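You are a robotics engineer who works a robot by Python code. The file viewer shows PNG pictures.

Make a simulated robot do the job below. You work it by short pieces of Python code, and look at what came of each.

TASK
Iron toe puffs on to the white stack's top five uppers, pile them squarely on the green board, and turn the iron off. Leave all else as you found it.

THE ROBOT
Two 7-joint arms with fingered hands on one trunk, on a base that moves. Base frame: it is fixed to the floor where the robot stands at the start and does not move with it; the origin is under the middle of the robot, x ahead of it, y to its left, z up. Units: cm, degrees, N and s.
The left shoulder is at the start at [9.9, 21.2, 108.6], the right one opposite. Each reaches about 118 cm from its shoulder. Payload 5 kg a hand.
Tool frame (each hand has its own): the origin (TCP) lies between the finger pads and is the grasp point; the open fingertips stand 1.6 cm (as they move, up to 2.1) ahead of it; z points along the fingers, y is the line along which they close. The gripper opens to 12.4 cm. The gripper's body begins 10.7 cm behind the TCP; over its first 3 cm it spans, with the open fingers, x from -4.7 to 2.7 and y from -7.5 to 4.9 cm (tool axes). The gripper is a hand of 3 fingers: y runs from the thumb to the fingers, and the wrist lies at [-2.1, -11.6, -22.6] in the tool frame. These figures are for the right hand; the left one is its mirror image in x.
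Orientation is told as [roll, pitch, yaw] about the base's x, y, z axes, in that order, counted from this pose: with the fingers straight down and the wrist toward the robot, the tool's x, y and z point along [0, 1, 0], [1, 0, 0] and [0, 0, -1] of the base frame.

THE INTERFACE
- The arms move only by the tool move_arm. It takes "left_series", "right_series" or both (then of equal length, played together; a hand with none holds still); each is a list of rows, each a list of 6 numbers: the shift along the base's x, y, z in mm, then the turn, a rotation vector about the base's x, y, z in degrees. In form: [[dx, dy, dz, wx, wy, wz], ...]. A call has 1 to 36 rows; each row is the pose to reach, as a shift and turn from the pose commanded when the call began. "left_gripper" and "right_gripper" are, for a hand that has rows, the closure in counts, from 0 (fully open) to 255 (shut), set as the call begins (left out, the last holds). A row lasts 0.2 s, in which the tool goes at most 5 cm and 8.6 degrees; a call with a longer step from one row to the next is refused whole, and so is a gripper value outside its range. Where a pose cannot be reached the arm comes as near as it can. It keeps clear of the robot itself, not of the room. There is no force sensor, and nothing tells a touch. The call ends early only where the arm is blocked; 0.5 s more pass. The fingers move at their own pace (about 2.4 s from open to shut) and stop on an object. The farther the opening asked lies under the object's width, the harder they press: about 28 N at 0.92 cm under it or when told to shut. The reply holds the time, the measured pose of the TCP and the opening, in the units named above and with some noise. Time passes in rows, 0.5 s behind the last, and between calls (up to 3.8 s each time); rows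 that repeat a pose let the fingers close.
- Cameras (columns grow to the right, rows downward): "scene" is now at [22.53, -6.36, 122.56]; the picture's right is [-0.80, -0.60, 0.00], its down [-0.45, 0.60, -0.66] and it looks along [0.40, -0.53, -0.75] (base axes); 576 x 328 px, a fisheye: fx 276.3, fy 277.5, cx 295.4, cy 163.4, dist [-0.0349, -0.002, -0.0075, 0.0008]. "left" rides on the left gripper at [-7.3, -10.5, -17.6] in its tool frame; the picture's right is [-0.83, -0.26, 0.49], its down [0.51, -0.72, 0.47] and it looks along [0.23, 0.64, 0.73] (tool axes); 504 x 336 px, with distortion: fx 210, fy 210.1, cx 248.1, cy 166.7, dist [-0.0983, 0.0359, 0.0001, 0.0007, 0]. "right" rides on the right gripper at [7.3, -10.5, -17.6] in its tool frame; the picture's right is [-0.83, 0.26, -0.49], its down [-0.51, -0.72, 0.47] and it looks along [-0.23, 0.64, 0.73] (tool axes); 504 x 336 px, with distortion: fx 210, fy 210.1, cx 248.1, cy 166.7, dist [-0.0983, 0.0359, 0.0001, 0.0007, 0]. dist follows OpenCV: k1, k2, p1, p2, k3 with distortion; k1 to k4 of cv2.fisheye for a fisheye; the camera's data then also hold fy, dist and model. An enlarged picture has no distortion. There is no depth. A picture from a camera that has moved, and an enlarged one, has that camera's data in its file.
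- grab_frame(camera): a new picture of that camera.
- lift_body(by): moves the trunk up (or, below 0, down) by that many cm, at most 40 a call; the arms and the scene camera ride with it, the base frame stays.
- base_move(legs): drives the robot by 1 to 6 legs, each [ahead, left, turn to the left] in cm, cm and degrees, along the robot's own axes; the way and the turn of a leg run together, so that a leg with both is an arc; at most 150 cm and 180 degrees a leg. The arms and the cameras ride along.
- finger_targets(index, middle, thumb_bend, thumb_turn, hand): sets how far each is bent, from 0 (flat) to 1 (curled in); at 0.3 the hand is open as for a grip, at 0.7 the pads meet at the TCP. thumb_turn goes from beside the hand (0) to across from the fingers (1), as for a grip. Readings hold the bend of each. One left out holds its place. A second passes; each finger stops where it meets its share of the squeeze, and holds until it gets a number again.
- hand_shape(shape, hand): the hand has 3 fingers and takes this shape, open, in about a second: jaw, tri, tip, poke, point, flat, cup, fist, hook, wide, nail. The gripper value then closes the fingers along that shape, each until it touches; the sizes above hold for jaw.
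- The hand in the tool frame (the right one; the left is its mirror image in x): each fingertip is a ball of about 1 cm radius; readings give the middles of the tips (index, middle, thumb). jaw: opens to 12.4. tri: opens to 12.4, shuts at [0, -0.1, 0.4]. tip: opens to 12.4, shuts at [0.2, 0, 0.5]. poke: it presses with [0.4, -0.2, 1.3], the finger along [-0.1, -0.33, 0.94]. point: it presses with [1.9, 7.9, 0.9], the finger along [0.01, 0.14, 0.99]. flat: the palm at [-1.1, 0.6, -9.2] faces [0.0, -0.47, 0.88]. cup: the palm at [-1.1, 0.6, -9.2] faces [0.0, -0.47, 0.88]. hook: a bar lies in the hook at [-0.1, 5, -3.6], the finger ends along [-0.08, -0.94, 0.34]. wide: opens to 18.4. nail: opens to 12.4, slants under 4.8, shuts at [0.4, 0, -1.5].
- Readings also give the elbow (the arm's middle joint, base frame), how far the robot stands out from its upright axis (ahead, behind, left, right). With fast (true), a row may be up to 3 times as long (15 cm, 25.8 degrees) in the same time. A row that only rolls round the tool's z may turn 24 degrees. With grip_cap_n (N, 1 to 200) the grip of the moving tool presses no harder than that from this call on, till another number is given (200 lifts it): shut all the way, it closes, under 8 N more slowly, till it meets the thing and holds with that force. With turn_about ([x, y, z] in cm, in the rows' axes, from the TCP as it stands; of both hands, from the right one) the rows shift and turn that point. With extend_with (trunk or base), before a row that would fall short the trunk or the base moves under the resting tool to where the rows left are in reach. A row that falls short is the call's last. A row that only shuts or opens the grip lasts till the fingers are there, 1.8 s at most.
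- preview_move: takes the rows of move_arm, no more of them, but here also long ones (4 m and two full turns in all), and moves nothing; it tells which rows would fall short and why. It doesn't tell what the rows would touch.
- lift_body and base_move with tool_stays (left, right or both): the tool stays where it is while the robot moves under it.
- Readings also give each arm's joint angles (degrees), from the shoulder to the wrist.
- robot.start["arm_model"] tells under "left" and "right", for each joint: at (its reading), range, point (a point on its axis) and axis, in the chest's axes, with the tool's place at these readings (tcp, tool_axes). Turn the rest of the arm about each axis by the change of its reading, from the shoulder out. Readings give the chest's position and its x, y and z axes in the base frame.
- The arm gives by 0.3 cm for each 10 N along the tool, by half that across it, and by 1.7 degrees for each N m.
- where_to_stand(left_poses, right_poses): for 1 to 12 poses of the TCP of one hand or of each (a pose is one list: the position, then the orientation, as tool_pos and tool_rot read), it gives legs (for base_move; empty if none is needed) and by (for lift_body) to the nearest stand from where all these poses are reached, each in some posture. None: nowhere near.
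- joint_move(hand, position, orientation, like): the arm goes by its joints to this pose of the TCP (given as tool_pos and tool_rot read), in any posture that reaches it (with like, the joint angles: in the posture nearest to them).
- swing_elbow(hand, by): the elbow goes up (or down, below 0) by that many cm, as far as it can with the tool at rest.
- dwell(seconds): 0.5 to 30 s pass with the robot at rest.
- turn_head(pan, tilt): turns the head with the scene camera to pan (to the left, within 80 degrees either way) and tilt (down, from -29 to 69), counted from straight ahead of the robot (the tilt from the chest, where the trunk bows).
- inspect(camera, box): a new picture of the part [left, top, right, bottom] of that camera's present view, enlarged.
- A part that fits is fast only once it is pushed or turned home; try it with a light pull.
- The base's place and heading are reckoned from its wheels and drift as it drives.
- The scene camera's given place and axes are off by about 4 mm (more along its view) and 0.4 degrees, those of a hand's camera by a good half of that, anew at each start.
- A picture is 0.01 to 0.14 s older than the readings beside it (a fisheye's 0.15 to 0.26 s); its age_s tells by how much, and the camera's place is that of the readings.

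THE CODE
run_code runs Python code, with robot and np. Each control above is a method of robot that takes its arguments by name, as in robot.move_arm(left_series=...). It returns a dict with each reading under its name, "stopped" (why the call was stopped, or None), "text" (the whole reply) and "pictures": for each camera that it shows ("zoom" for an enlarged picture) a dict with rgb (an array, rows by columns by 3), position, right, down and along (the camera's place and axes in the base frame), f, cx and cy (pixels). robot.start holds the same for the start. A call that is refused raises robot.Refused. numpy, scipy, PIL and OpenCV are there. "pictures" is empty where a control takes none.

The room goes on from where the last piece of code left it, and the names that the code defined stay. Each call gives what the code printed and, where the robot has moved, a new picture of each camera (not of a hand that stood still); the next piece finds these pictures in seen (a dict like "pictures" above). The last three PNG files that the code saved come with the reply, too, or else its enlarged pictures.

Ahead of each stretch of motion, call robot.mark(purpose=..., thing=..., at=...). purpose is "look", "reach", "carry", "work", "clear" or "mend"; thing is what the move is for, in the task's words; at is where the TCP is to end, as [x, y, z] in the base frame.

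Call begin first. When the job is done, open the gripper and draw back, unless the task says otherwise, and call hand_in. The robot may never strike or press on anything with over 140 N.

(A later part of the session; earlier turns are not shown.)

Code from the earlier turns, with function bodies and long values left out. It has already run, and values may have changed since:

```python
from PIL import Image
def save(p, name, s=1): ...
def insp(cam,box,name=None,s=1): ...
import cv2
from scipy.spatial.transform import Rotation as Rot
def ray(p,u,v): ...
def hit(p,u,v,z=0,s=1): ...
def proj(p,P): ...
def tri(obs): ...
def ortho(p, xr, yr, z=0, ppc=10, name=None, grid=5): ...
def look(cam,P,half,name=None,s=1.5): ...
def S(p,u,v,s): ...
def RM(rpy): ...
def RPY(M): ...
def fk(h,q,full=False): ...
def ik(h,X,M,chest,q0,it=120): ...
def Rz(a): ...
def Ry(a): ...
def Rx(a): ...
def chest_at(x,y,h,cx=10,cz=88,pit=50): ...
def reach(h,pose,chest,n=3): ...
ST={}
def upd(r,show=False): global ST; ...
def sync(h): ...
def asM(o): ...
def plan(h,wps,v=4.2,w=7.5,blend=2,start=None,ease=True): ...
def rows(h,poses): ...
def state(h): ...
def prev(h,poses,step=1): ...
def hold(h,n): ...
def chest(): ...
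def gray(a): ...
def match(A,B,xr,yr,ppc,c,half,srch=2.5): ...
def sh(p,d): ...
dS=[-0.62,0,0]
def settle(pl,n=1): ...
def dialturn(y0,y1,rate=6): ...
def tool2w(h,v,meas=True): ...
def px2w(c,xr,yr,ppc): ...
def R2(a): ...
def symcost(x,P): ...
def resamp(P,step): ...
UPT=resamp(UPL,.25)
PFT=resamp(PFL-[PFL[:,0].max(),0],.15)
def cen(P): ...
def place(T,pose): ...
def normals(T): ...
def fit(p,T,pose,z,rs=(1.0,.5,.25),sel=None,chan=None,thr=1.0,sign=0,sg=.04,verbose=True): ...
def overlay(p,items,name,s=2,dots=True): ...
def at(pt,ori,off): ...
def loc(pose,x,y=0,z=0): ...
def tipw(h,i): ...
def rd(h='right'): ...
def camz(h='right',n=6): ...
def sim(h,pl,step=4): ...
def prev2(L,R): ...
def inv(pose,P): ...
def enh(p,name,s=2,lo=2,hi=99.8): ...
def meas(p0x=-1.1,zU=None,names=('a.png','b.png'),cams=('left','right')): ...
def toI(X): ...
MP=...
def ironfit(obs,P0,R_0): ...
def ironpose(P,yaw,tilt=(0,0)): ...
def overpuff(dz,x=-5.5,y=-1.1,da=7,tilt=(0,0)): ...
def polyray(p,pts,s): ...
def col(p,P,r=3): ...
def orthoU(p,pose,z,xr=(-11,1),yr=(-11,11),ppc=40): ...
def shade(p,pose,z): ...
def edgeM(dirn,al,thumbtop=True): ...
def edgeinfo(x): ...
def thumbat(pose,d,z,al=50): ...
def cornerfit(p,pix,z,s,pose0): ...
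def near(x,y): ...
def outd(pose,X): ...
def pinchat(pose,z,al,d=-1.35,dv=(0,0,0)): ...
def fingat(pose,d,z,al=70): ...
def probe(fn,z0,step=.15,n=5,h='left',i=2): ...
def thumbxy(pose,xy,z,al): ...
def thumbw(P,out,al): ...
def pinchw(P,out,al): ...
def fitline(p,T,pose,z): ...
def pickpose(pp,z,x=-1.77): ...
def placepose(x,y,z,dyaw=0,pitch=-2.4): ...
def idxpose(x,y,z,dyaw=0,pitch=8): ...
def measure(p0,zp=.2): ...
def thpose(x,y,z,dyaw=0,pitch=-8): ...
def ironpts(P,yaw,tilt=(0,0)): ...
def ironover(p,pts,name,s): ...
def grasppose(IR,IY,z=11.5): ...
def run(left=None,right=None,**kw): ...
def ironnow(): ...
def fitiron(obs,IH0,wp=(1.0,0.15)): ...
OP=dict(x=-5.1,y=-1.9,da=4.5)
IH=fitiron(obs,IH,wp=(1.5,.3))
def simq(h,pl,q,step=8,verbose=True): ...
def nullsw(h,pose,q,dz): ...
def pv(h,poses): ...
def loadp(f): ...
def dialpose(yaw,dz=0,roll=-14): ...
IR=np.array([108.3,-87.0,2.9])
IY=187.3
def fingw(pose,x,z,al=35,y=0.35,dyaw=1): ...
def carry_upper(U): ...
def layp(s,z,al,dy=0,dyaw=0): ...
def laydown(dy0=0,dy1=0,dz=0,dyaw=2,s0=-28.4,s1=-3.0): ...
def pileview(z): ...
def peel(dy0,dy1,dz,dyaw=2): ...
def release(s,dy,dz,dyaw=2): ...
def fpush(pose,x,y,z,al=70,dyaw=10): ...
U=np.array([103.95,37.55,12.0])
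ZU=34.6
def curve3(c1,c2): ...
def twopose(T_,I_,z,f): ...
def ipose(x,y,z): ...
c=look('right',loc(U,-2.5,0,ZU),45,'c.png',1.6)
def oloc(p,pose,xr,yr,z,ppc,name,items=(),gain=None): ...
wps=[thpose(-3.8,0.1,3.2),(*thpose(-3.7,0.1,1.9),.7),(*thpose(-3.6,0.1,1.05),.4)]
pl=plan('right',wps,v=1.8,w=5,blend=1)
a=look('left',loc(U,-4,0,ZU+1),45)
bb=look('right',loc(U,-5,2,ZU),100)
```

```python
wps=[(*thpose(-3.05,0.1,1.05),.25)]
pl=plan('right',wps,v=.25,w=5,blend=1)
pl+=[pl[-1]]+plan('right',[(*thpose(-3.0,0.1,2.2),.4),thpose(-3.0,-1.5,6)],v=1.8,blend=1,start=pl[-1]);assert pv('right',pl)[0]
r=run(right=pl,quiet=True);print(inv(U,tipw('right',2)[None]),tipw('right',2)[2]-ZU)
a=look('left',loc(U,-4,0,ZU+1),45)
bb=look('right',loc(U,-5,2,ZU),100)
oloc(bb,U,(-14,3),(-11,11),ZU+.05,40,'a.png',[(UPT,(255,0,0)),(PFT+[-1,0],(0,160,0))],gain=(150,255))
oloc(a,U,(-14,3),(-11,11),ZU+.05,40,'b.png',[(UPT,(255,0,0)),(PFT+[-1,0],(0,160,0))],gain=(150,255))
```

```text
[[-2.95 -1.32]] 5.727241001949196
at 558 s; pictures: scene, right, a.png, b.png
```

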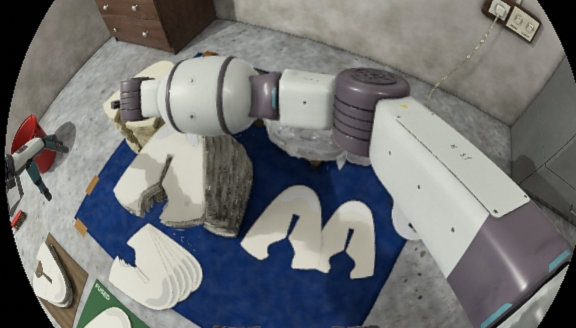

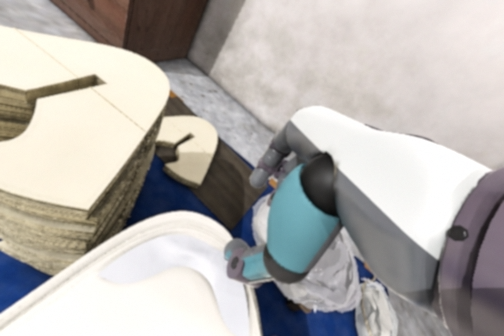

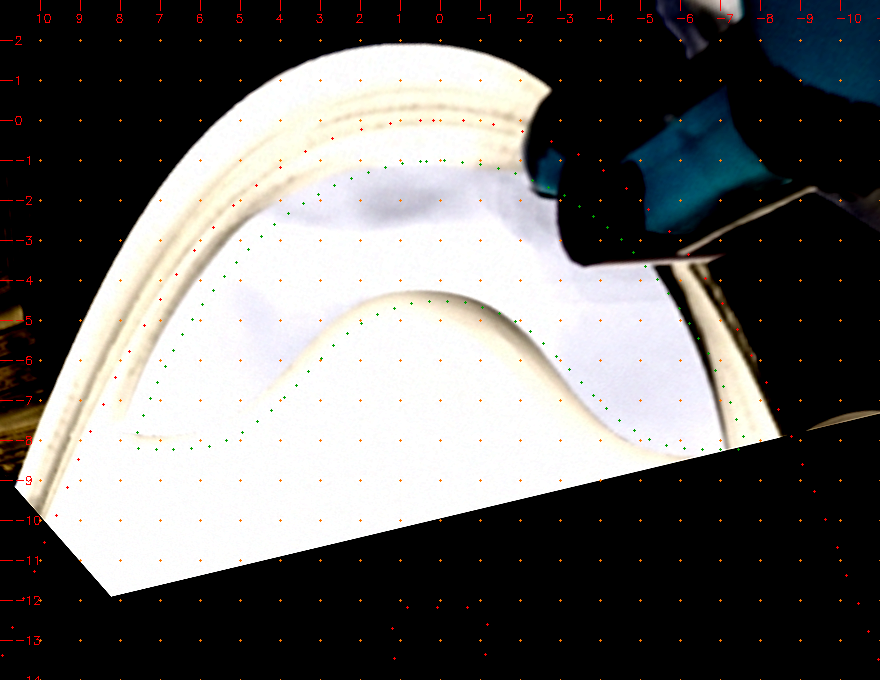

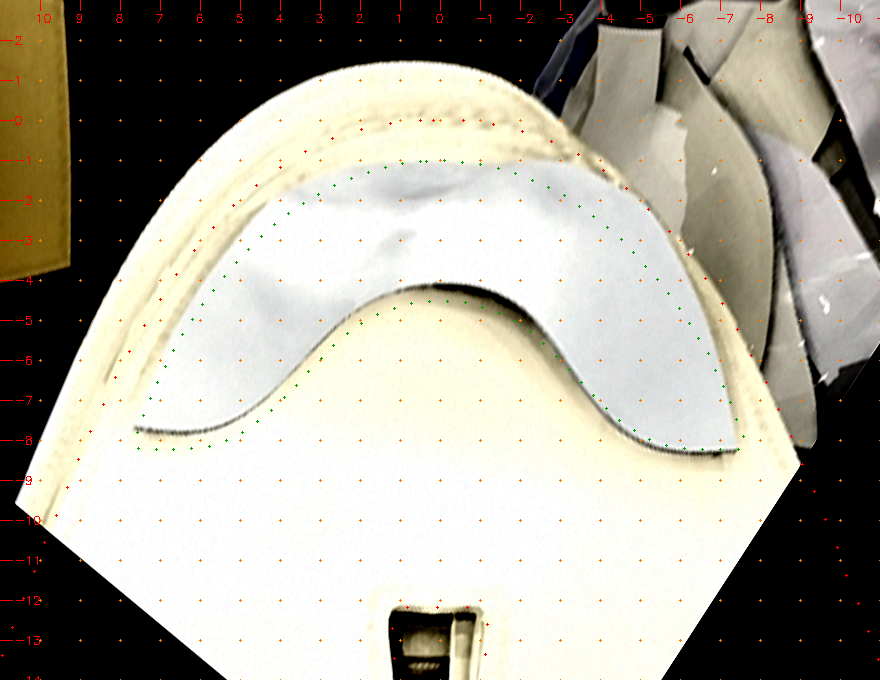

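```python
print(rd(),ST['right_joint angles'])
def gp(z,roll=0,IR_=None,IY_=None):
    IR_=IR if IR_ is None else IR_;IY_=IY if IY_ is None else IY_
    return (np.array([IR_[0]+.45,IR_[1]-.1,z]),RM([roll,0,IY_-90]))
print(IR,IY)
cands={'a':[([108,10,44],[0,0,15]),([111,-45,35],[0,0,55]),([109,-78,25],[0,0,80])],
 'b':[([108,10,43],[0,0,15]),([112,-30,30],[0,0,45]),([110,-66,24],[0,0,80])],
 'c':[([108,12,43],[0,0,25]),([108,-25,28],[0,0,60]),([108,-66,23],[0,0,90])]}
for k,w in cands.items():
  for roll in (0,-6):
    pl=plan('right',w+[gp(20,roll),(*gp(11.5,roll),2)],v=4.6)
    ok,r=pv('right',pl);print(k,roll,len(pl),ok, '' if ok else r['text'][:400])
```

```text
tcp [105.45, 36.35, 40.5] cmdz 40.77 rot [0.3, -8.3, 11.9] | idx [109.32  37.22  41.34] th [101.34  35.64  40.33] | tips [0.05, 4.05, -0.26] [0.16, -4.15, -0.43] w 6.34 [110.2, -7.4, -90.0, 75.8, 18.4, -90.9, 95.7]
[108.3 -87.    2.9] 187.3
a 0 34 False right hand would fall short: row 33, 34 (row 33: the arm is stretched; short by 0.4 cm and 0.0 degrees; the last pose is in reach with the trunk moved by -5.0 cm; with extend_with the robot looks for a place from which the rows are in reach)
right fingertips at the last pose, as now bent (base frame): [[108.1, -82.9, 11.5], [109.9, -87.2, 16.9], [109.0, -91.2, 11.6]]
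a -6 35 True 
b 0 34 False right hand would fall short: row 25, 26, 27, 28, 29, 30, 31, 32, 33, 34 (row 25: joint 3, 5 at its end (1 is at the shoulder); short by 2.4 cm and 2.0 degrees; the last pose is in reach with the trunk moved by -5.0 cm; with extend_with the robot looks for a place from which the rows are in reach)
right fingertips at the last pose, as now bent (base frame): [[108.1, -82.9, 11.5], [109.9, -87.2, 16.
b -6 34 False right hand would fall short: row 25, 26, 27, 28, 29, 30, 31, 32, 33, 34 (row 25: joint 3, 5 at its end (1 is at the shoulder); short by 2.4 cm and 2.0 degrees; another posture of the arm reaches the last pose; with extend_with the robot looks for a place from which the rows are in reach)
right fingertips at the last pose, as now bent (base frame): [[108.1, -82.9, 11.5], [109.4, -87.3, 17.1], [109.
c 0 34 False right hand would fall short: row 33, 34 (row 33: the arm is stretched; short by 0.5 cm and 0.0 degrees; the last pose is in reach with the trunk moved by -5.0 cm; with extend_with the robot looks for a place from which the rows are in reach)
right fingertips at the last pose, as now bent (base frame): [[108.1, -82.9, 11.5], [109.9, -87.2, 16.9], [109.0, -91.2, 11.6]]
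c -6 34 True
at 558 s; pictures: scene
```

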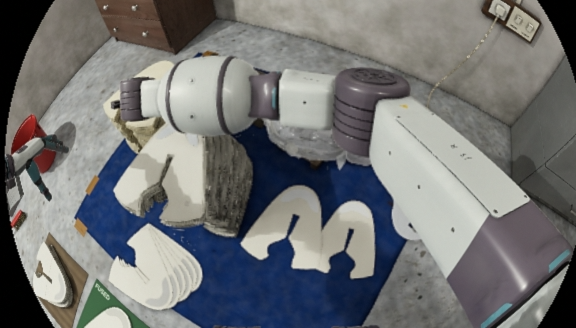

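```python
ROLL=-5
robot.mark(purpose="reach",thing="iron",at=list(map(float,gp(11.5)[0])))
r=upd(robot.hand_shape(shape='jaw',hand='right'))
pl=plan('right',cands['a']+[gp(19,ROLL)],v=4.6)
ok,r=pv('right',pl+plan('right',[gp(11.4,ROLL)],start=pl[-1]));print(ok,r['text'][:300])
if ok:
    r=run(right=pl,rg=80,grip_cap_n=40,quiet=True);print(rd(),ST['right_joint angles'])
    b=look('right',[108,-87,8],110,'a.png',1.6)
    s=look('scene',[108,-87,7],32,'b.png',1.2)
    s2=robot.grab_frame(camera='scene')['pictures']['scene'];save(s2,'c.png',2)
print(MP)
```

```text
True every row is in reach
right fingertips at the last pose, as now bent (base frame): [[106.9, -80.1, 10.7], [109.3, -80.0, 10.8], [109.5, -94.1, 10.9]]
tcp [108.68, -86.66, 18.8] cmdz 19.00 rot [-4.9, -0.5, 97.1] | idx [107.32 -81.6   18.26] th [109.32 -91.96  18.33] | tips [0.77, 5.18, 0.52] [0.06, -5.34, 0.42] w 8.47 [29.1, 68.6, -15.2, 43.5, -45.8, 75.3, 37.9]
{'tip': array([13.13, -0.05,  0.04]), 'd2o': array([1.56, 0.13, 5.52]), 'd2i': array([0.97, 0.13, 5.52]), 'd3f': array([0.21, 1.33, 5.52]), 'zero': array([-1.31, -0.09,  5.52]), 'rearFar': array([-6.5 ,  4.36,  0.7 ]), 'rearNear': array([-6.1 , -5.08,  1.4 ]), 'ptr': array([ 3.16, -0.35,  4.96])}
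at 568 s; pictures: scene, right, a.png, b.png, c.png
```

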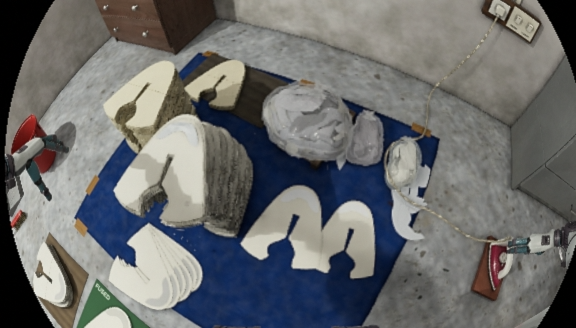

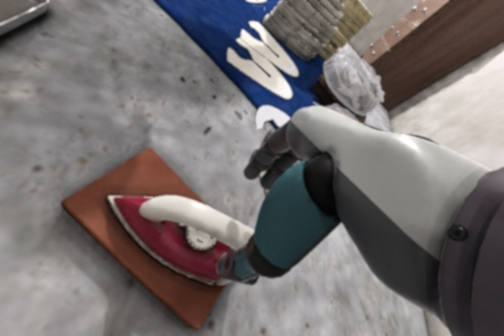

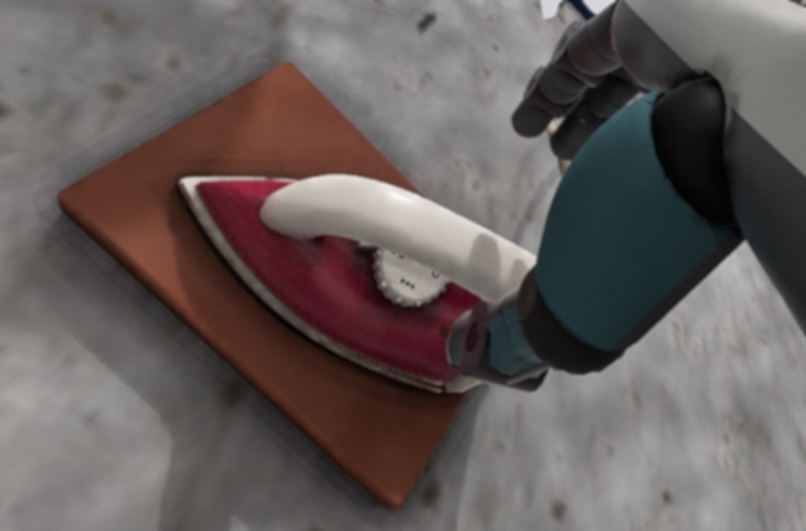

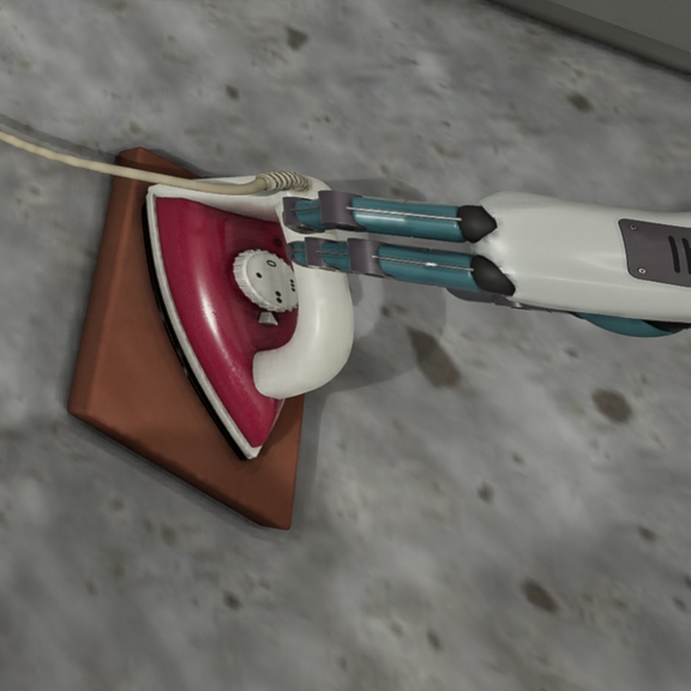

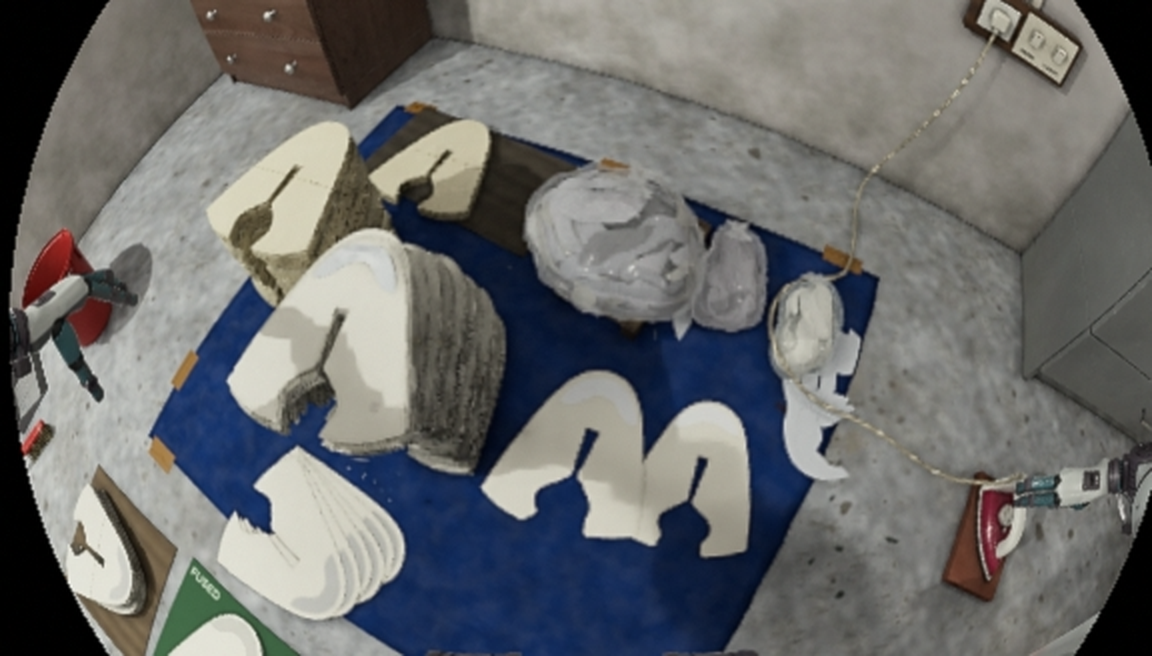

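```python
pts={k:IR+Rz(IY)@v for k,v in MP.items()}
ironover(b,pts,'a.png',1.6);ironover(sh(s,dS),pts,'b.png',1.2)
tipR=hit(b,180,182,2.95,1.6);tipS=hit(sh(s,dS),250,462,2.95,1.2);print(tipR,tipS,pts['tip'])
```

```text
[ 95.17 -88.71   2.95] [ 95.27 -89.02   2.95] [ 95.27 -88.62   2.94]
at 568 s; pictures: a.png, b.png
```

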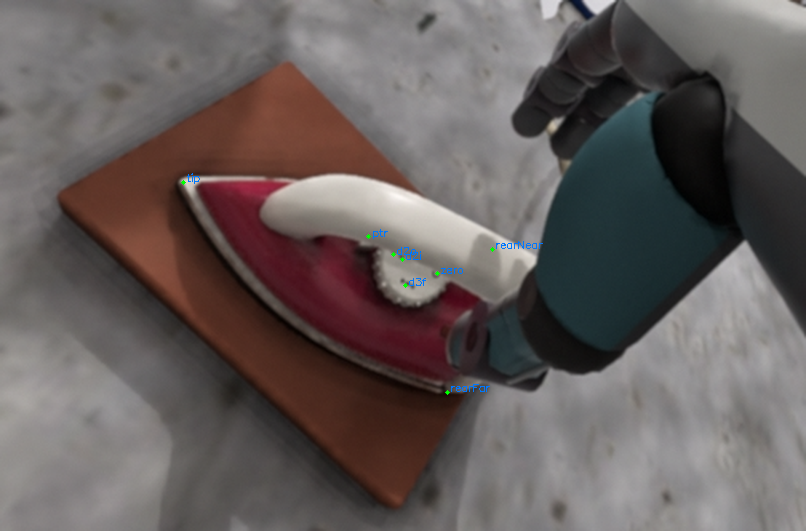

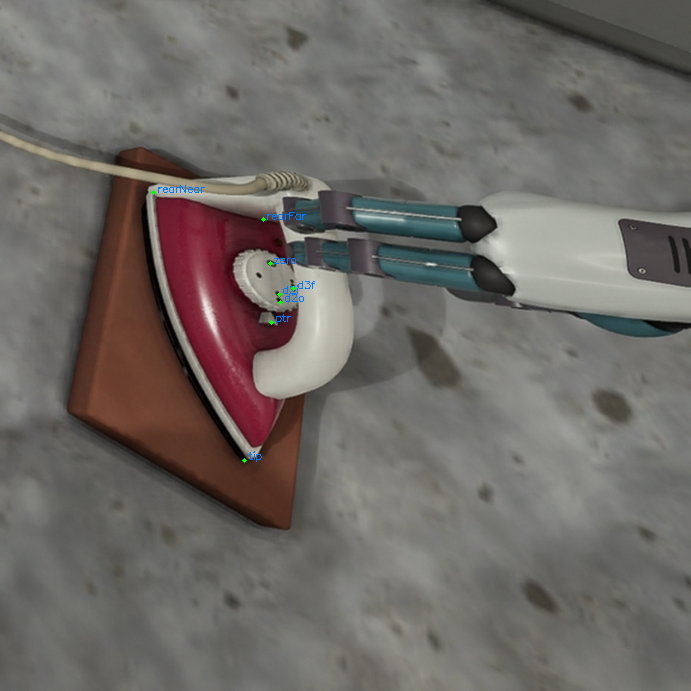

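```python
pl=plan('right',[gp(11.55,ROLL)],v=2,blend=1.5);assert pv('right',pl)[0]
r=run(right=pl,quiet=True);print(rd())
r=run(right=[pl[-1]]*9,rg=255,grip_cap_n=40,quiet=True);print(rd(),ST['right_bend'],ST['right_fingertips'])
b=look('right',[106,-87,8],120,'a.png',1.6)
s=look('scene',[108,-87,7],32,'b.png',1.2)
```

```text
tcp [108.68, -87.01, 11.33] cmdz 11.55 rot [-5.0, -0.3, 97.1] | idx [107.32 -81.96  10.77] th [109.32 -92.31  10.88] | tips [0.77, 5.18, 0.52] [0.06, -5.34, 0.42] w 8.47
tcp [108.61, -87.03, 10.86] cmdz 11.55 rot [-4.8, 0.0, 97.1] | idx [107.6  -86.13  10.41] th [108.76 -88.3   10.71] | tips [0.93, 1.02, 0.37] [0.02, -1.28, 0.15] w 0.66 [0.7, 0.71, 0.66, 1.0] [[0.93, 1.02, 0.37], [-1.53, 0.57, 0.26], [0.02, -1.28, 0.15]]
at 574 s; pictures: scene, right, a.png, b.png
```

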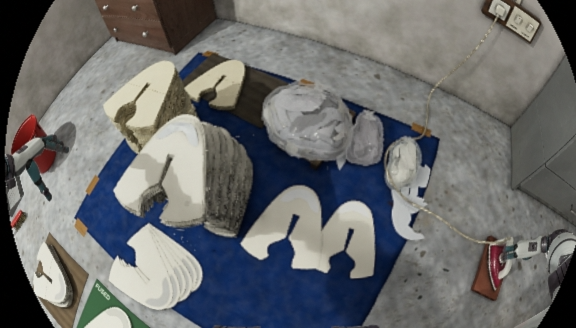

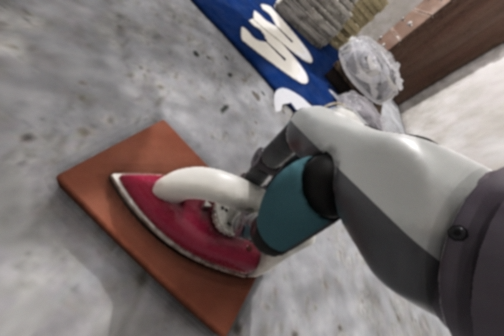

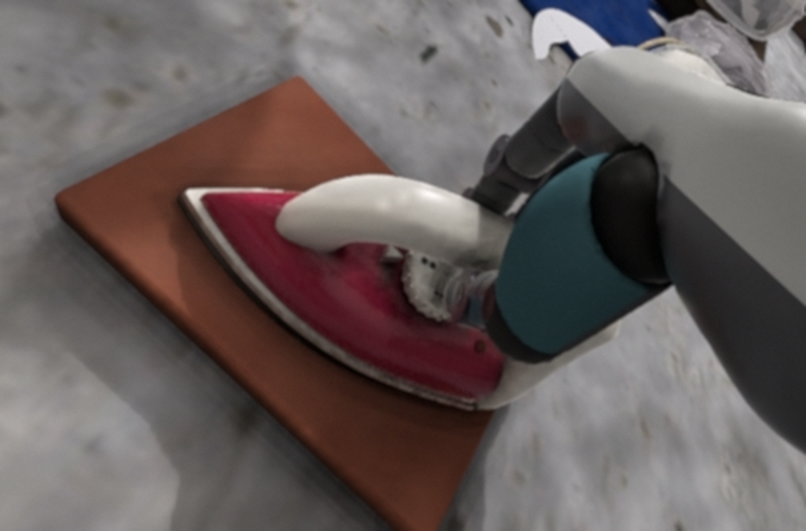

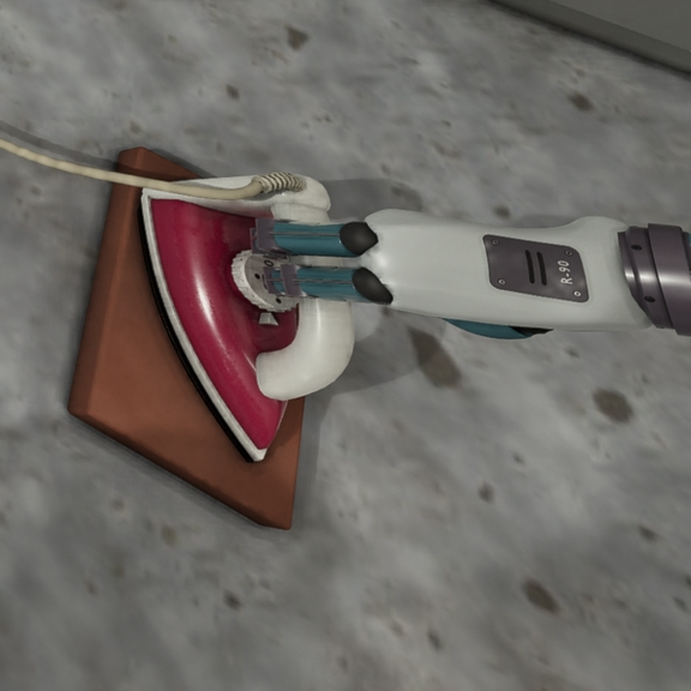

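```python
robot.mark(purpose="carry",thing="iron",at=list(map(float,overpuff(4,**OP)[0])))
pl=plan('right',[(*gp(15,ROLL),1.2),(np.array([108.3,-84,23]),RM([-2,0,90]),2.5)],v=2,blend=1.5);assert pv('right',pl)[0]
r=run(right=pl,quiet=True);print(rd(),ST['right_bend'])
Pi,Ri,pts=ironnow()
b=look('right',Pi+Ri@[3,0,3],120);s=look('scene',Pi+Ri@[2,0,4],38)
ironover(b,pts,'a.png',1.6);ironover(sh(s,dS),pts,'b.png',1.3)
```

```text
tcp [108.13, -83.97, 22.72] cmdz 23.00 rot [-1.7, 0.0, 89.9] | idx [107.35 -82.83  22.25] th [108.09 -85.22  22.57] | tips [0.8, 1.14, 0.45] [0.04, -1.25, 0.15] w 0.53 [0.7, 0.71, 0.67, 1.0]
at 577 s; pictures: scene, right, a.png, b.png
```

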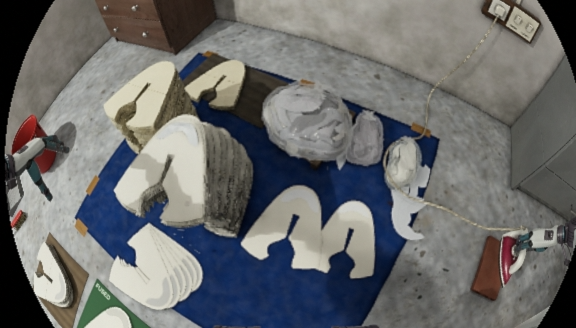

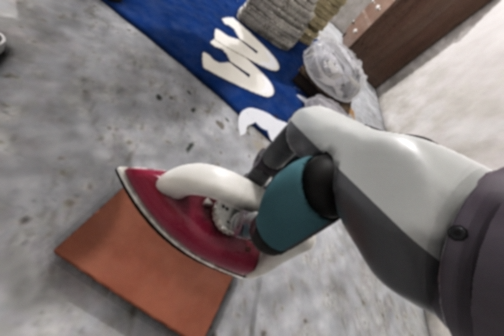

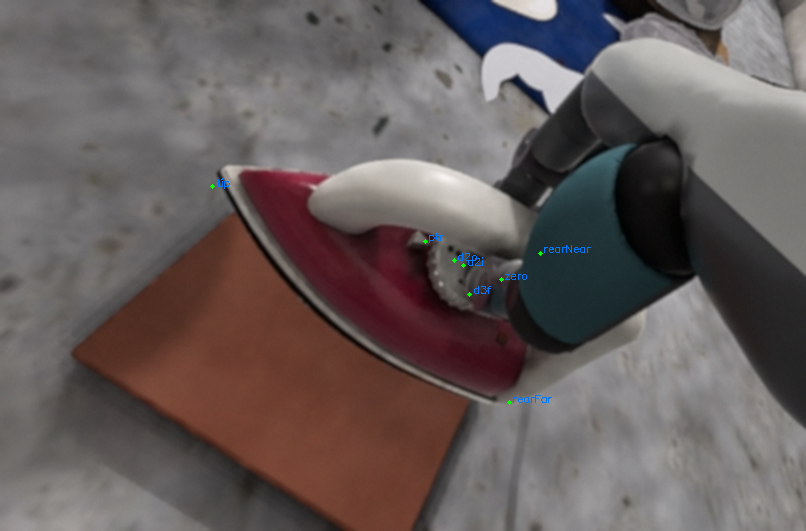

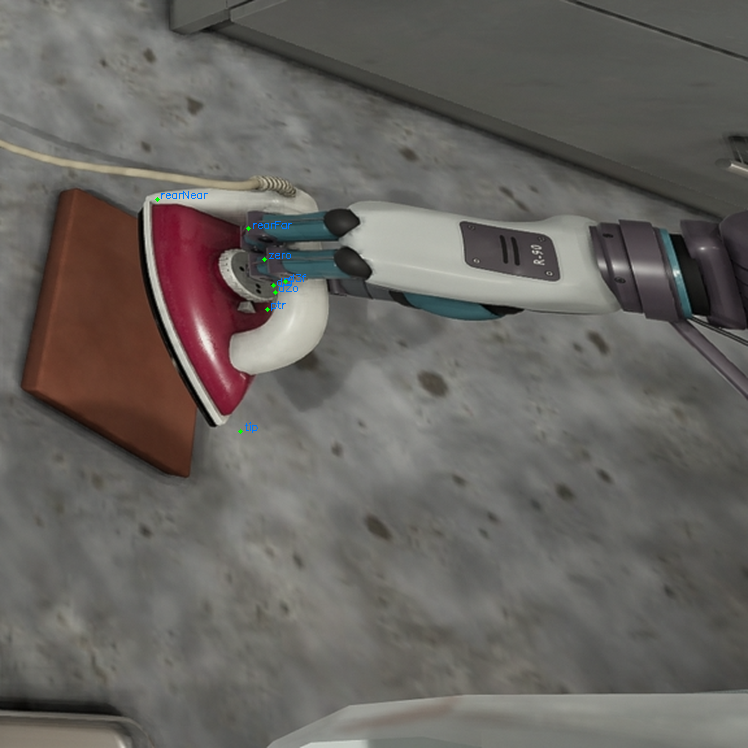

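```python
sS=sh(s,dS)
IH=fitiron([(b,1.6,'tip',(221,171)),(b,1.6,'d2o',(449,248)),(b,1.6,'d2i',(460,252)),(b,1.6,'rearFar',(500,402)),(sS,1.3,'tip',(214,426)),(sS,1.3,'d2o',(257,290)),(sS,1.3,'ptr',(249,309)),(sS,1.3,'rearNear',(147,201))],IH)
print(IH[0],Rot.from_matrix(ironnow()[1]).as_euler('xyz',degrees=True))
wps=[ironpose([107,-66,34],163),ironpose([109,-38,46],146),ironpose([106,0,49],122),ironpose(loc(U,-5.1,-5,ZU+10),U[2]+97),(*overpuff(4.5,**OP),2.2)]
pl=plan('right',wps,v=4.4)
ok,r=pv('right',pl+plan('right',[overpuff(-.3,**OP)],start=pl[-1]));print(ok,len(pl),r['text'][:400])
if ok:
    r=run(right=pl,quiet=True);print(rd(),ST['right_joint angles'])
    Pi,Ri,pts=ironnow()
    b=look('right',Pi+Ri@[3,0,3],120);a=look('left',Pi+Ri@[3,0,2],60)
    ironover(b,pts,'b.png',1.6);ironover(a,pts,'a.png',1.6)
    s2=robot.grab_frame(camera='scene')['pictures']['scene'];save(s2,'c.png',2)
```

```text
dx [ 0.26  0.34  0.67  4.49 -0.77  3.9 ] res [ 0.18  0.05 -0.05 -0.05 -0.14  0.02 -0.09 -0.09  0.19  0.04 -0.02  0.27 -0.23 -0.17  0.16 -0.26]
[1.11 0.38 7.92] [  1.84  -2.49 179.81]
False 34 right hand would fall short: row 9, 10, 11, 12, 13, 14, 15, 16, 17, 18, 19 (row 9: joint 4, 7 at its end (1 is at the shoulder); short by 5.5 cm and 4.0 degrees; another posture of the arm reaches the last pose; with extend_with the robot looks for a place from which the rows are in reach)
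right fingertips at the last pose, as now bent (base frame): [[99.6, 35.1, 41.6], [99.7, 32.7, 41.8], [97.6,
at 577 s; pictures: scene
```

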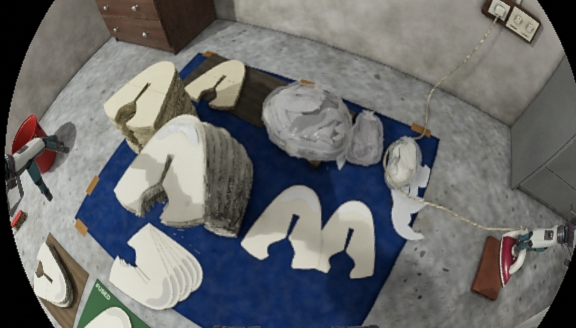

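```python
print(ST['right_joint angles'],robot.start['arm_model']['right']['range'])
endw=[ironpose(loc(U,-5.1,-5,ZU+10),U[2]+97),(*overpuff(4.5,**OP),2.2)]
res=[]
for x1,z1 in ((110,28),(112,32)):
 for x2,z2 in ((114,36),(116,42),(119,42),(113,40)):
  for y1,y2,y3 in ((163,146,122),(155,130,115),(172,160,135)):
    wps=[ironpose([x1,-66,z1],y1),ironpose([x2,-38,z2],y2),ironpose([x2-3,0,z2+5],y3)]+endw
    pl=plan('right',wps,v=4.4)
    ok,r=pv('right',pl+plan('right',[overpuff(-.3,**OP)],start=pl[-1]))
    print((x1,z1,x2,z2,y1,y2,y3),ok,'' if ok else r['text'][28:150].replace('\n',' '))
    if ok: res.append((x1,z1,x2,z2,y1,y2,y3))
```

```text
[8.1, 76.3, -5.3, 59.1, -34.6, 64.7, 47.3] [[-66.0, 170.0], [-23.0, 147.0], [-147.0, 147.0], [2.0, 144.0], [-164.0, 164.0], [-115.0, 115.0], [-172.0, 172.0]]
(110, 28, 114, 36, 163, 146, 122) True 
(110, 28, 114, 36, 155, 130, 115) True 
(110, 28, 114, 36, 172, 160, 135) False  row 13, 14, 15, 16, 17, 18, 19 (row 13: joint 2 at its end (1 is at the shoulder); short by 7.6 cm and 5.0 degrees; anoth
(110, 28, 116, 42, 163, 146, 122) False  row 12, 13, 14, 15, 16, 17, 18, 19 (row 12: joint 2 at its end (1 is at the shoulder); short by 0.7 cm and 0.0 degrees; a
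(110, 28, 116, 42, 155, 130, 115) True 
(110, 28, 116, 42, 172, 160, 135) False  row 13, 14, 15, 16, 17, 18, 19 (row 13: joint 2 at its end (1 is at the shoulder); short by 7.9 cm and 5.0 degrees; anoth
(110, 28, 119, 42, 163, 146, 122) False  row 13, 14, 15, 16, 17, 18, 19, 20 (row 13: joint 2 at its end (1 is at the shoulder); short by 1.9 cm and 1.0 degrees; a
(110, 28, 119, 42, 155, 130, 115) True 
(110, 28, 119, 42, 172, 160, 135) False  row 14, 15, 16, 17, 18, 19, 20 (row 14: joint 2 at its end (1 is at the shoulder); short by 8.9 cm and 6.0 degrees; anoth
(110, 28, 113, 40, 163, 146, 122) True 
(110, 28, 113, 40, 155, 130, 115) True 
(110, 28, 113, 40, 172, 160, 135) False  row 13, 14, 15, 16, 17, 18, 19 (row 13: joint 2 at its end (1 is at the shoulder); short by 8.2 cm and 6.0 degrees; anoth
(112, 32, 114, 36, 163, 146, 122) True 
(112, 32, 114, 36, 155, 130, 115) True 
(112, 32, 114, 36, 172, 160, 135) False  row 13, 14, 15, 16, 17, 18, 19 (row 13: joint 2 at its end (1 is at the shoulder); short by 8.2 cm and 6.0 degrees; anoth
(112, 32, 116, 42, 163, 146, 122) False  row 12, 13, 14, 15, 16, 17, 18, 19 (row 12: joint 2 at its end (1 is at the shoulder); short by 0.4 cm and 0.0 degrees; a
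(112, 32, 116, 42, 155, 130, 115) True 
(112, 32, 116, 42, 172, 160, 135) False  row 13, 14, 15, 16, 17, 18, 19 (row 13: joint 2 at its end (1 is at the shoulder); short by 7.6 cm and 5.0 degrees; anoth
(112, 32, 119, 42, 163, 146, 122) False  row 13, 14, 15, 16, 17, 18, 19, 20 (row 13: joint 2 at its end (1 is at the shoulder); short by 1.7 cm and 1.0 degrees; a
(112, 32, 119, 42, 155, 130, 115) True 
(112, 32, 119, 42, 172, 160, 135) False  row 14, 15, 16, 17, 18, 19, 20 (row 14: joint 2 at its end (1 is at the shoulder); short by 8.7 cm and 6.0 degrees; anoth
(112, 32, 113, 40, 163, 146, 122) True 
(112, 32, 113, 40, 155, 130, 115) True 
(112, 32, 113, 40, 172, 160, 135) False  row 13, 14, 15, 16, 17, 18, 19 (row 13: joint 2 at its end (1 is at the shoulder); short by 7.9 cm and 5.0 degrees; anoth
at 577 s; pictures: scene
```

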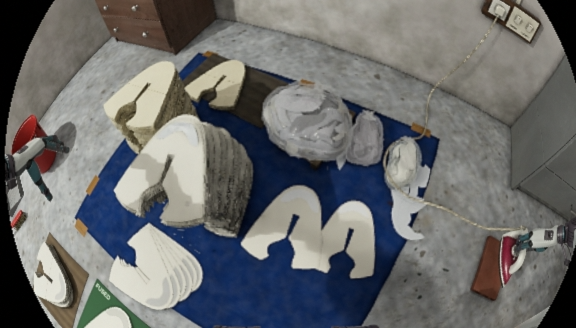

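```python
wps=[ironpose([112,-66,32],156),ironpose([113,-38,41],132),ironpose([110,0,46],116)]+endw
pl=plan('right',wps,v=4.4)
ok,r=pv('right',pl+plan('right',[overpuff(-.3,**OP)],start=pl[-1]));print(ok,len(pl),r['text'][:200])
if ok:
    r=run(right=pl,quiet=True);print(rd(),ST['right_joint angles'])
    Pi,Ri,pts=ironnow()
    b=look('right',Pi+Ri@[3,0,3],120);a=look('left',Pi+Ri@[3,0,2],60)
    ironover(b,pts,'b.png',1.6);ironover(a,pts,'a.png',1.6)
    s2=robot.grab_frame(camera='scene')['pictures']['scene'];save(s2,'c.png',2)
```

```text
True 34 every row is in reach
right fingertips at the last pose, as now bent (base frame): [[99.6, 35.1, 41.6], [99.7, 32.7, 41.8], [97.6, 33.8, 41.8]]
tcp [98.71, 34.01, 46.77] cmdz 47.06 rot [-3.6, -2.2, 16.5] | idx [99.34 35.01 46.27] th [97.51 33.69 46.57] | tips [0.81, 0.87, 0.48] [0.04, -1.25, 0.15] w 0.57 [114.5, -7.1, -88.5, 85.8, 28.7, -100.2, 92.8]
at 585 s; pictures: scene, right, b.png, a.png, c.png
```

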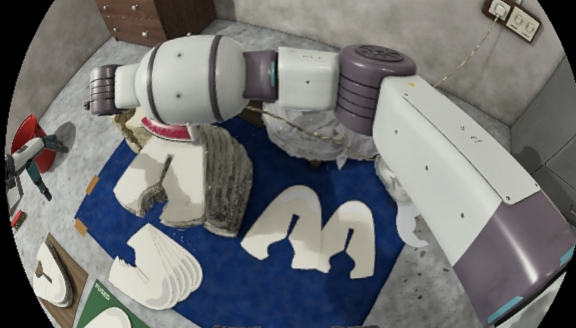

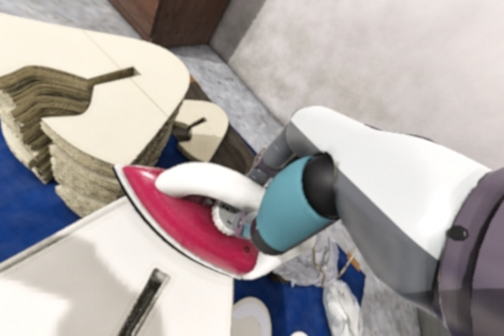

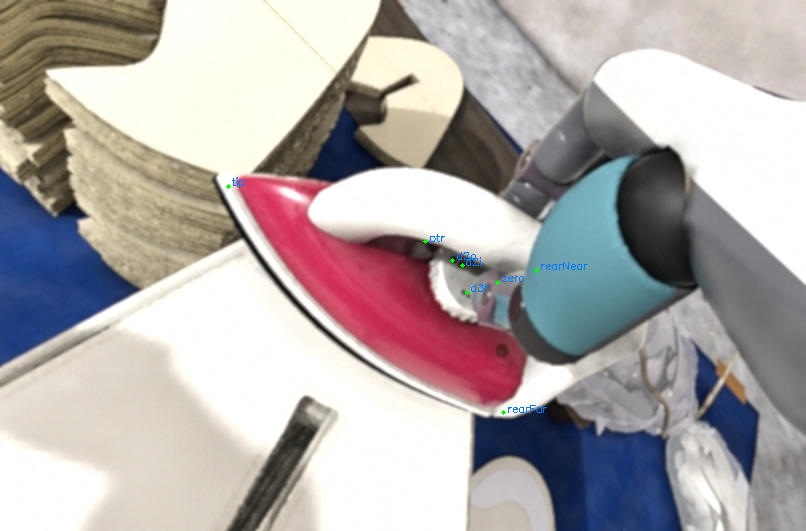

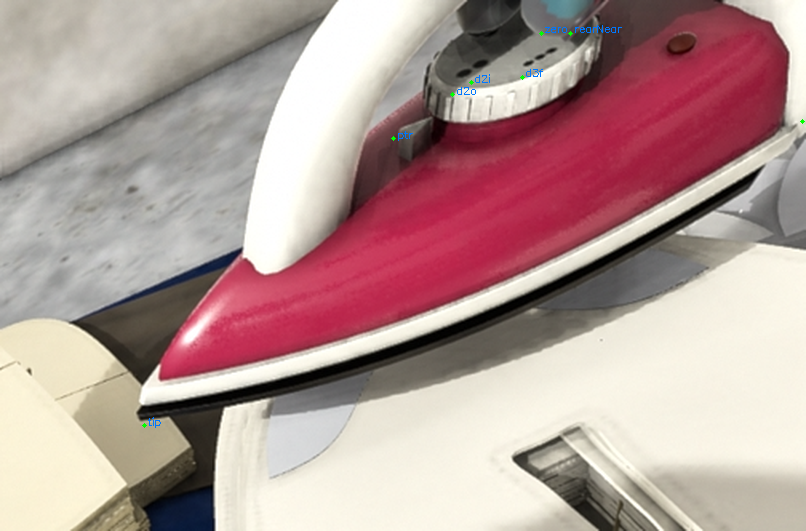

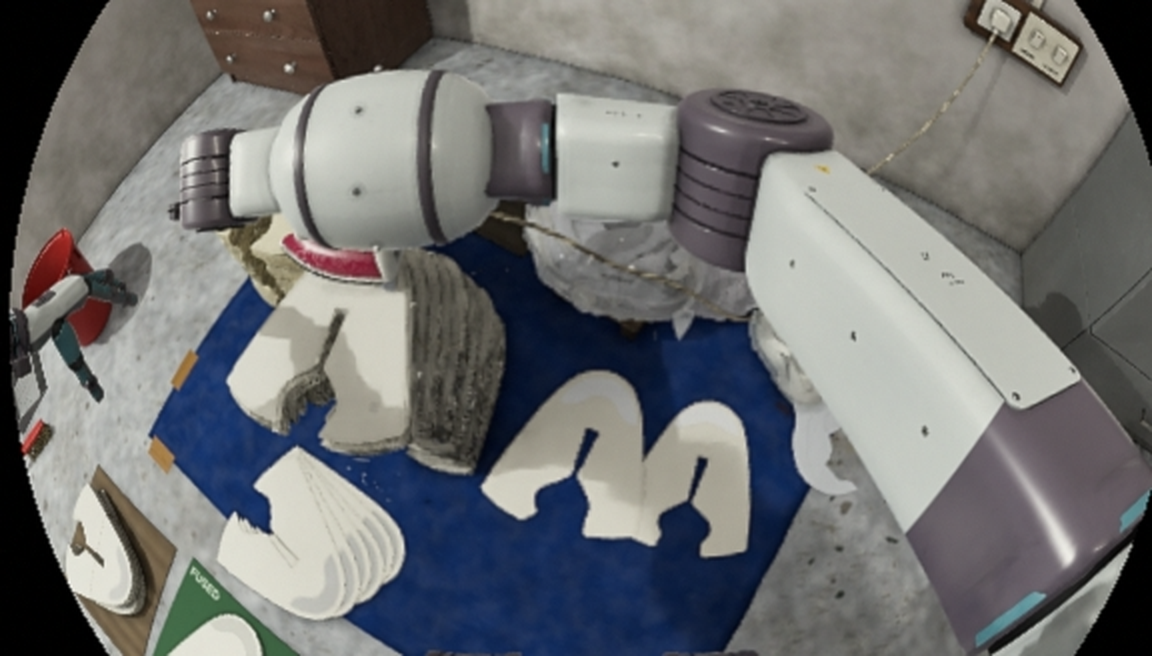

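```python
obs=[(a,1.6,'tip',(139,417)),(a,1.6,'d2o',(464,74)),(a,1.6,'d2i',(481,63)),(a,1.6,'d3f',(529,64)),(b,1.6,'tip',(215,179)),(b,1.6,'d3f',(465,291)),(b,1.6,'rearFar',(500,413)),(a,1.6,'rearFar',(795,127))]
IH=fitiron(obs,IH);print(IH[0],Rot.from_matrix(ironnow()[1]).as_euler('xyz',degrees=True),ironnow()[0])
Pi,Ri,pts=ironnow();ironover(b,pts,'b.png',1.6);ironover(a,pts,'a.png',1.6)
c=look('right',[135,-33,8],60,'c.png',1.5)
```

```text
dx [ 0.35 -0.25 -0.6  -1.75  3.6  -1.52] res [-0.14 -0.24 -0.14  0.21 -0.06  0.19  0.16 -0.06 -0.01  0.04  0.21  0.29 -0.   -0.05  0.04 -0.07]
[1.46 0.14 7.32] [ -2.06  -4.1  108.26] [98.83 35.09 39.38]
at 585 s; pictures: b.png, a.png, c.png
```

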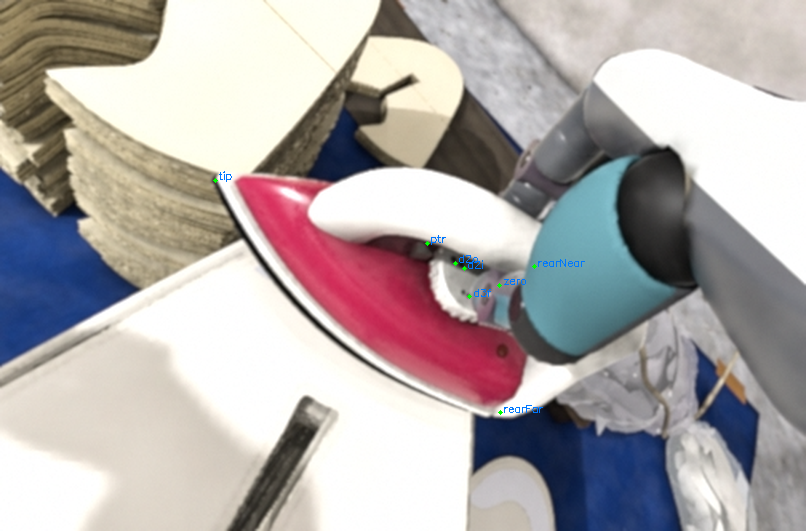

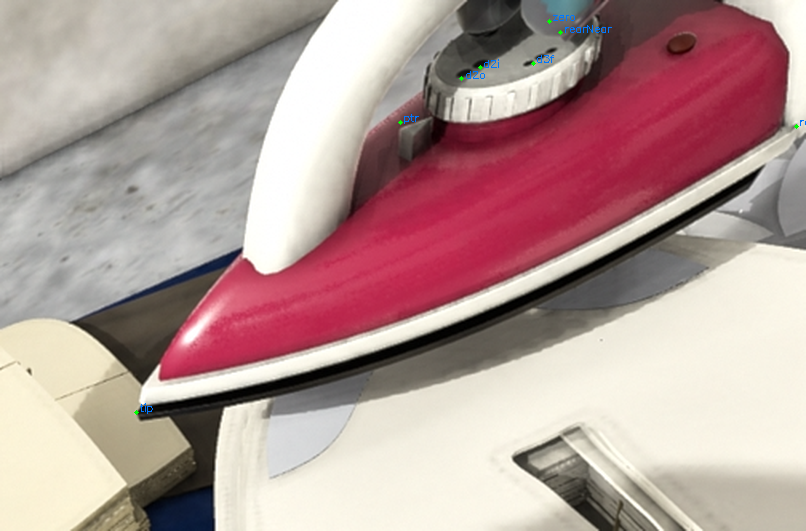

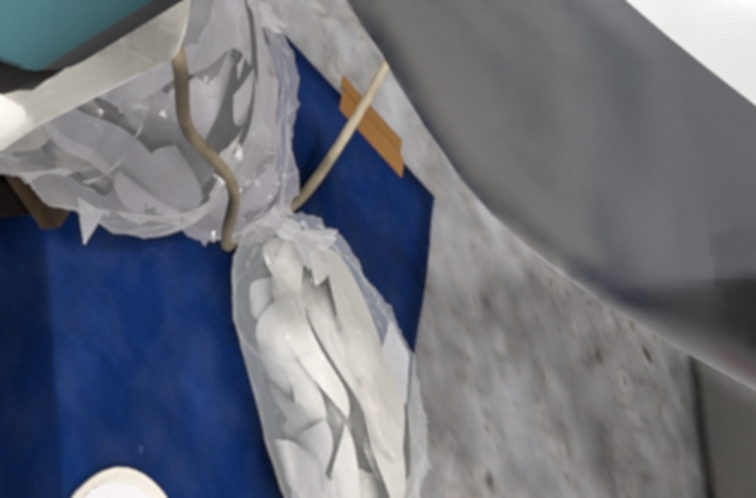

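```python
robot.mark(purpose="work",thing="iron on toe puff",at=list(map(float,overpuff(-.3,**OP)[0])))
pl=plan('right',[overpuff(2.0,**OP),(*overpuff(-.3,**OP),.7)],v=1.2,w=3,blend=1);assert pv('right',pl)[0]
r=run(right=pl,quiet=True);print(rd());Pi,Ri,pts=ironnow();print(Pi,Rot.from_matrix(Ri).as_euler('xyz',degrees=True))
t0=ST['clock']
a=look('left',Pi+Ri@[3,0,1],60);ironover(a,pts,'a.png',1.6)
b=look('right',Pi+Ri@[3,0,3],120,'b.png',1.6)
```

```text
tcp [99.31, 34.35, 42.25] cmdz 41.75 rot [-7.4, -0.8, 14.8] | idx [100.02  35.32  41.83] th [98.32 34.03 42.02] | tips [0.8, 0.93, 0.33] [-0.03, -1.04, 0.22] w 0.56
[99.41 34.9  34.81] [ -0.55  -0.34 106.4 ]
at 587 s; pictures: scene, right, a.png, b.png
```

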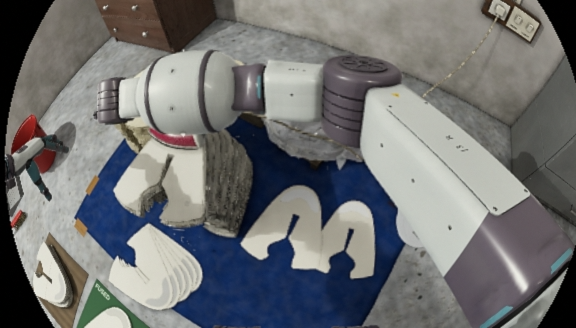

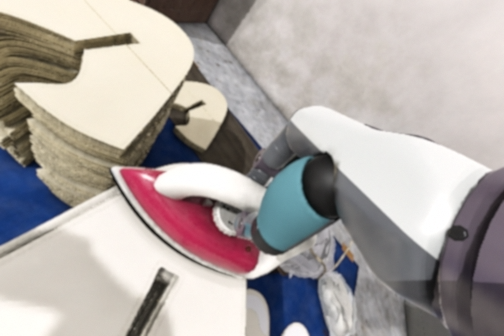

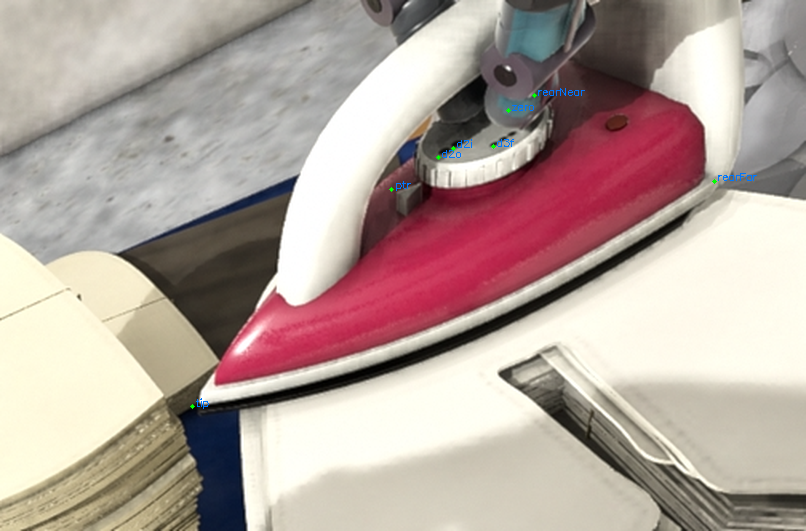

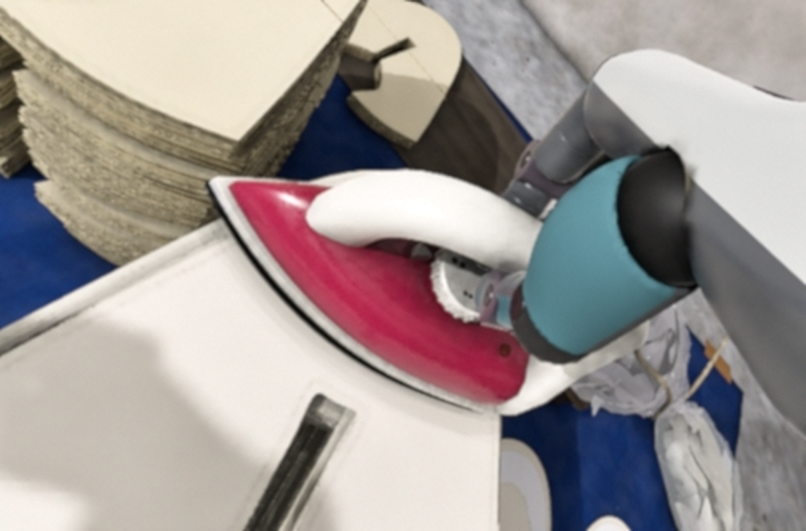

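```python
r=upd(robot.dwell(seconds=4.3))
pl=plan('right',[(*overpuff(2.0,**OP),1.2),ironpose(loc(U,-4.5,-5,ZU+9),U[2]+97)],v=3,blend=1);assert pv('right',pl)[0]
r=run(right=pl,quiet=True);print(ST['clock']-t0)
a=look('left',loc(U,-4,0,ZU+1),45,'a.png',1.6)
oloc(a,U,(-14,3),(-11,11),ZU+.05,40,'b.png',[(UPT,(255,0,0)),(PFT+[-1,0],(0,160,0))],gain=(120,255))
```

```text
6.0
at 593 s; pictures: scene, right, a.png, b.png
```

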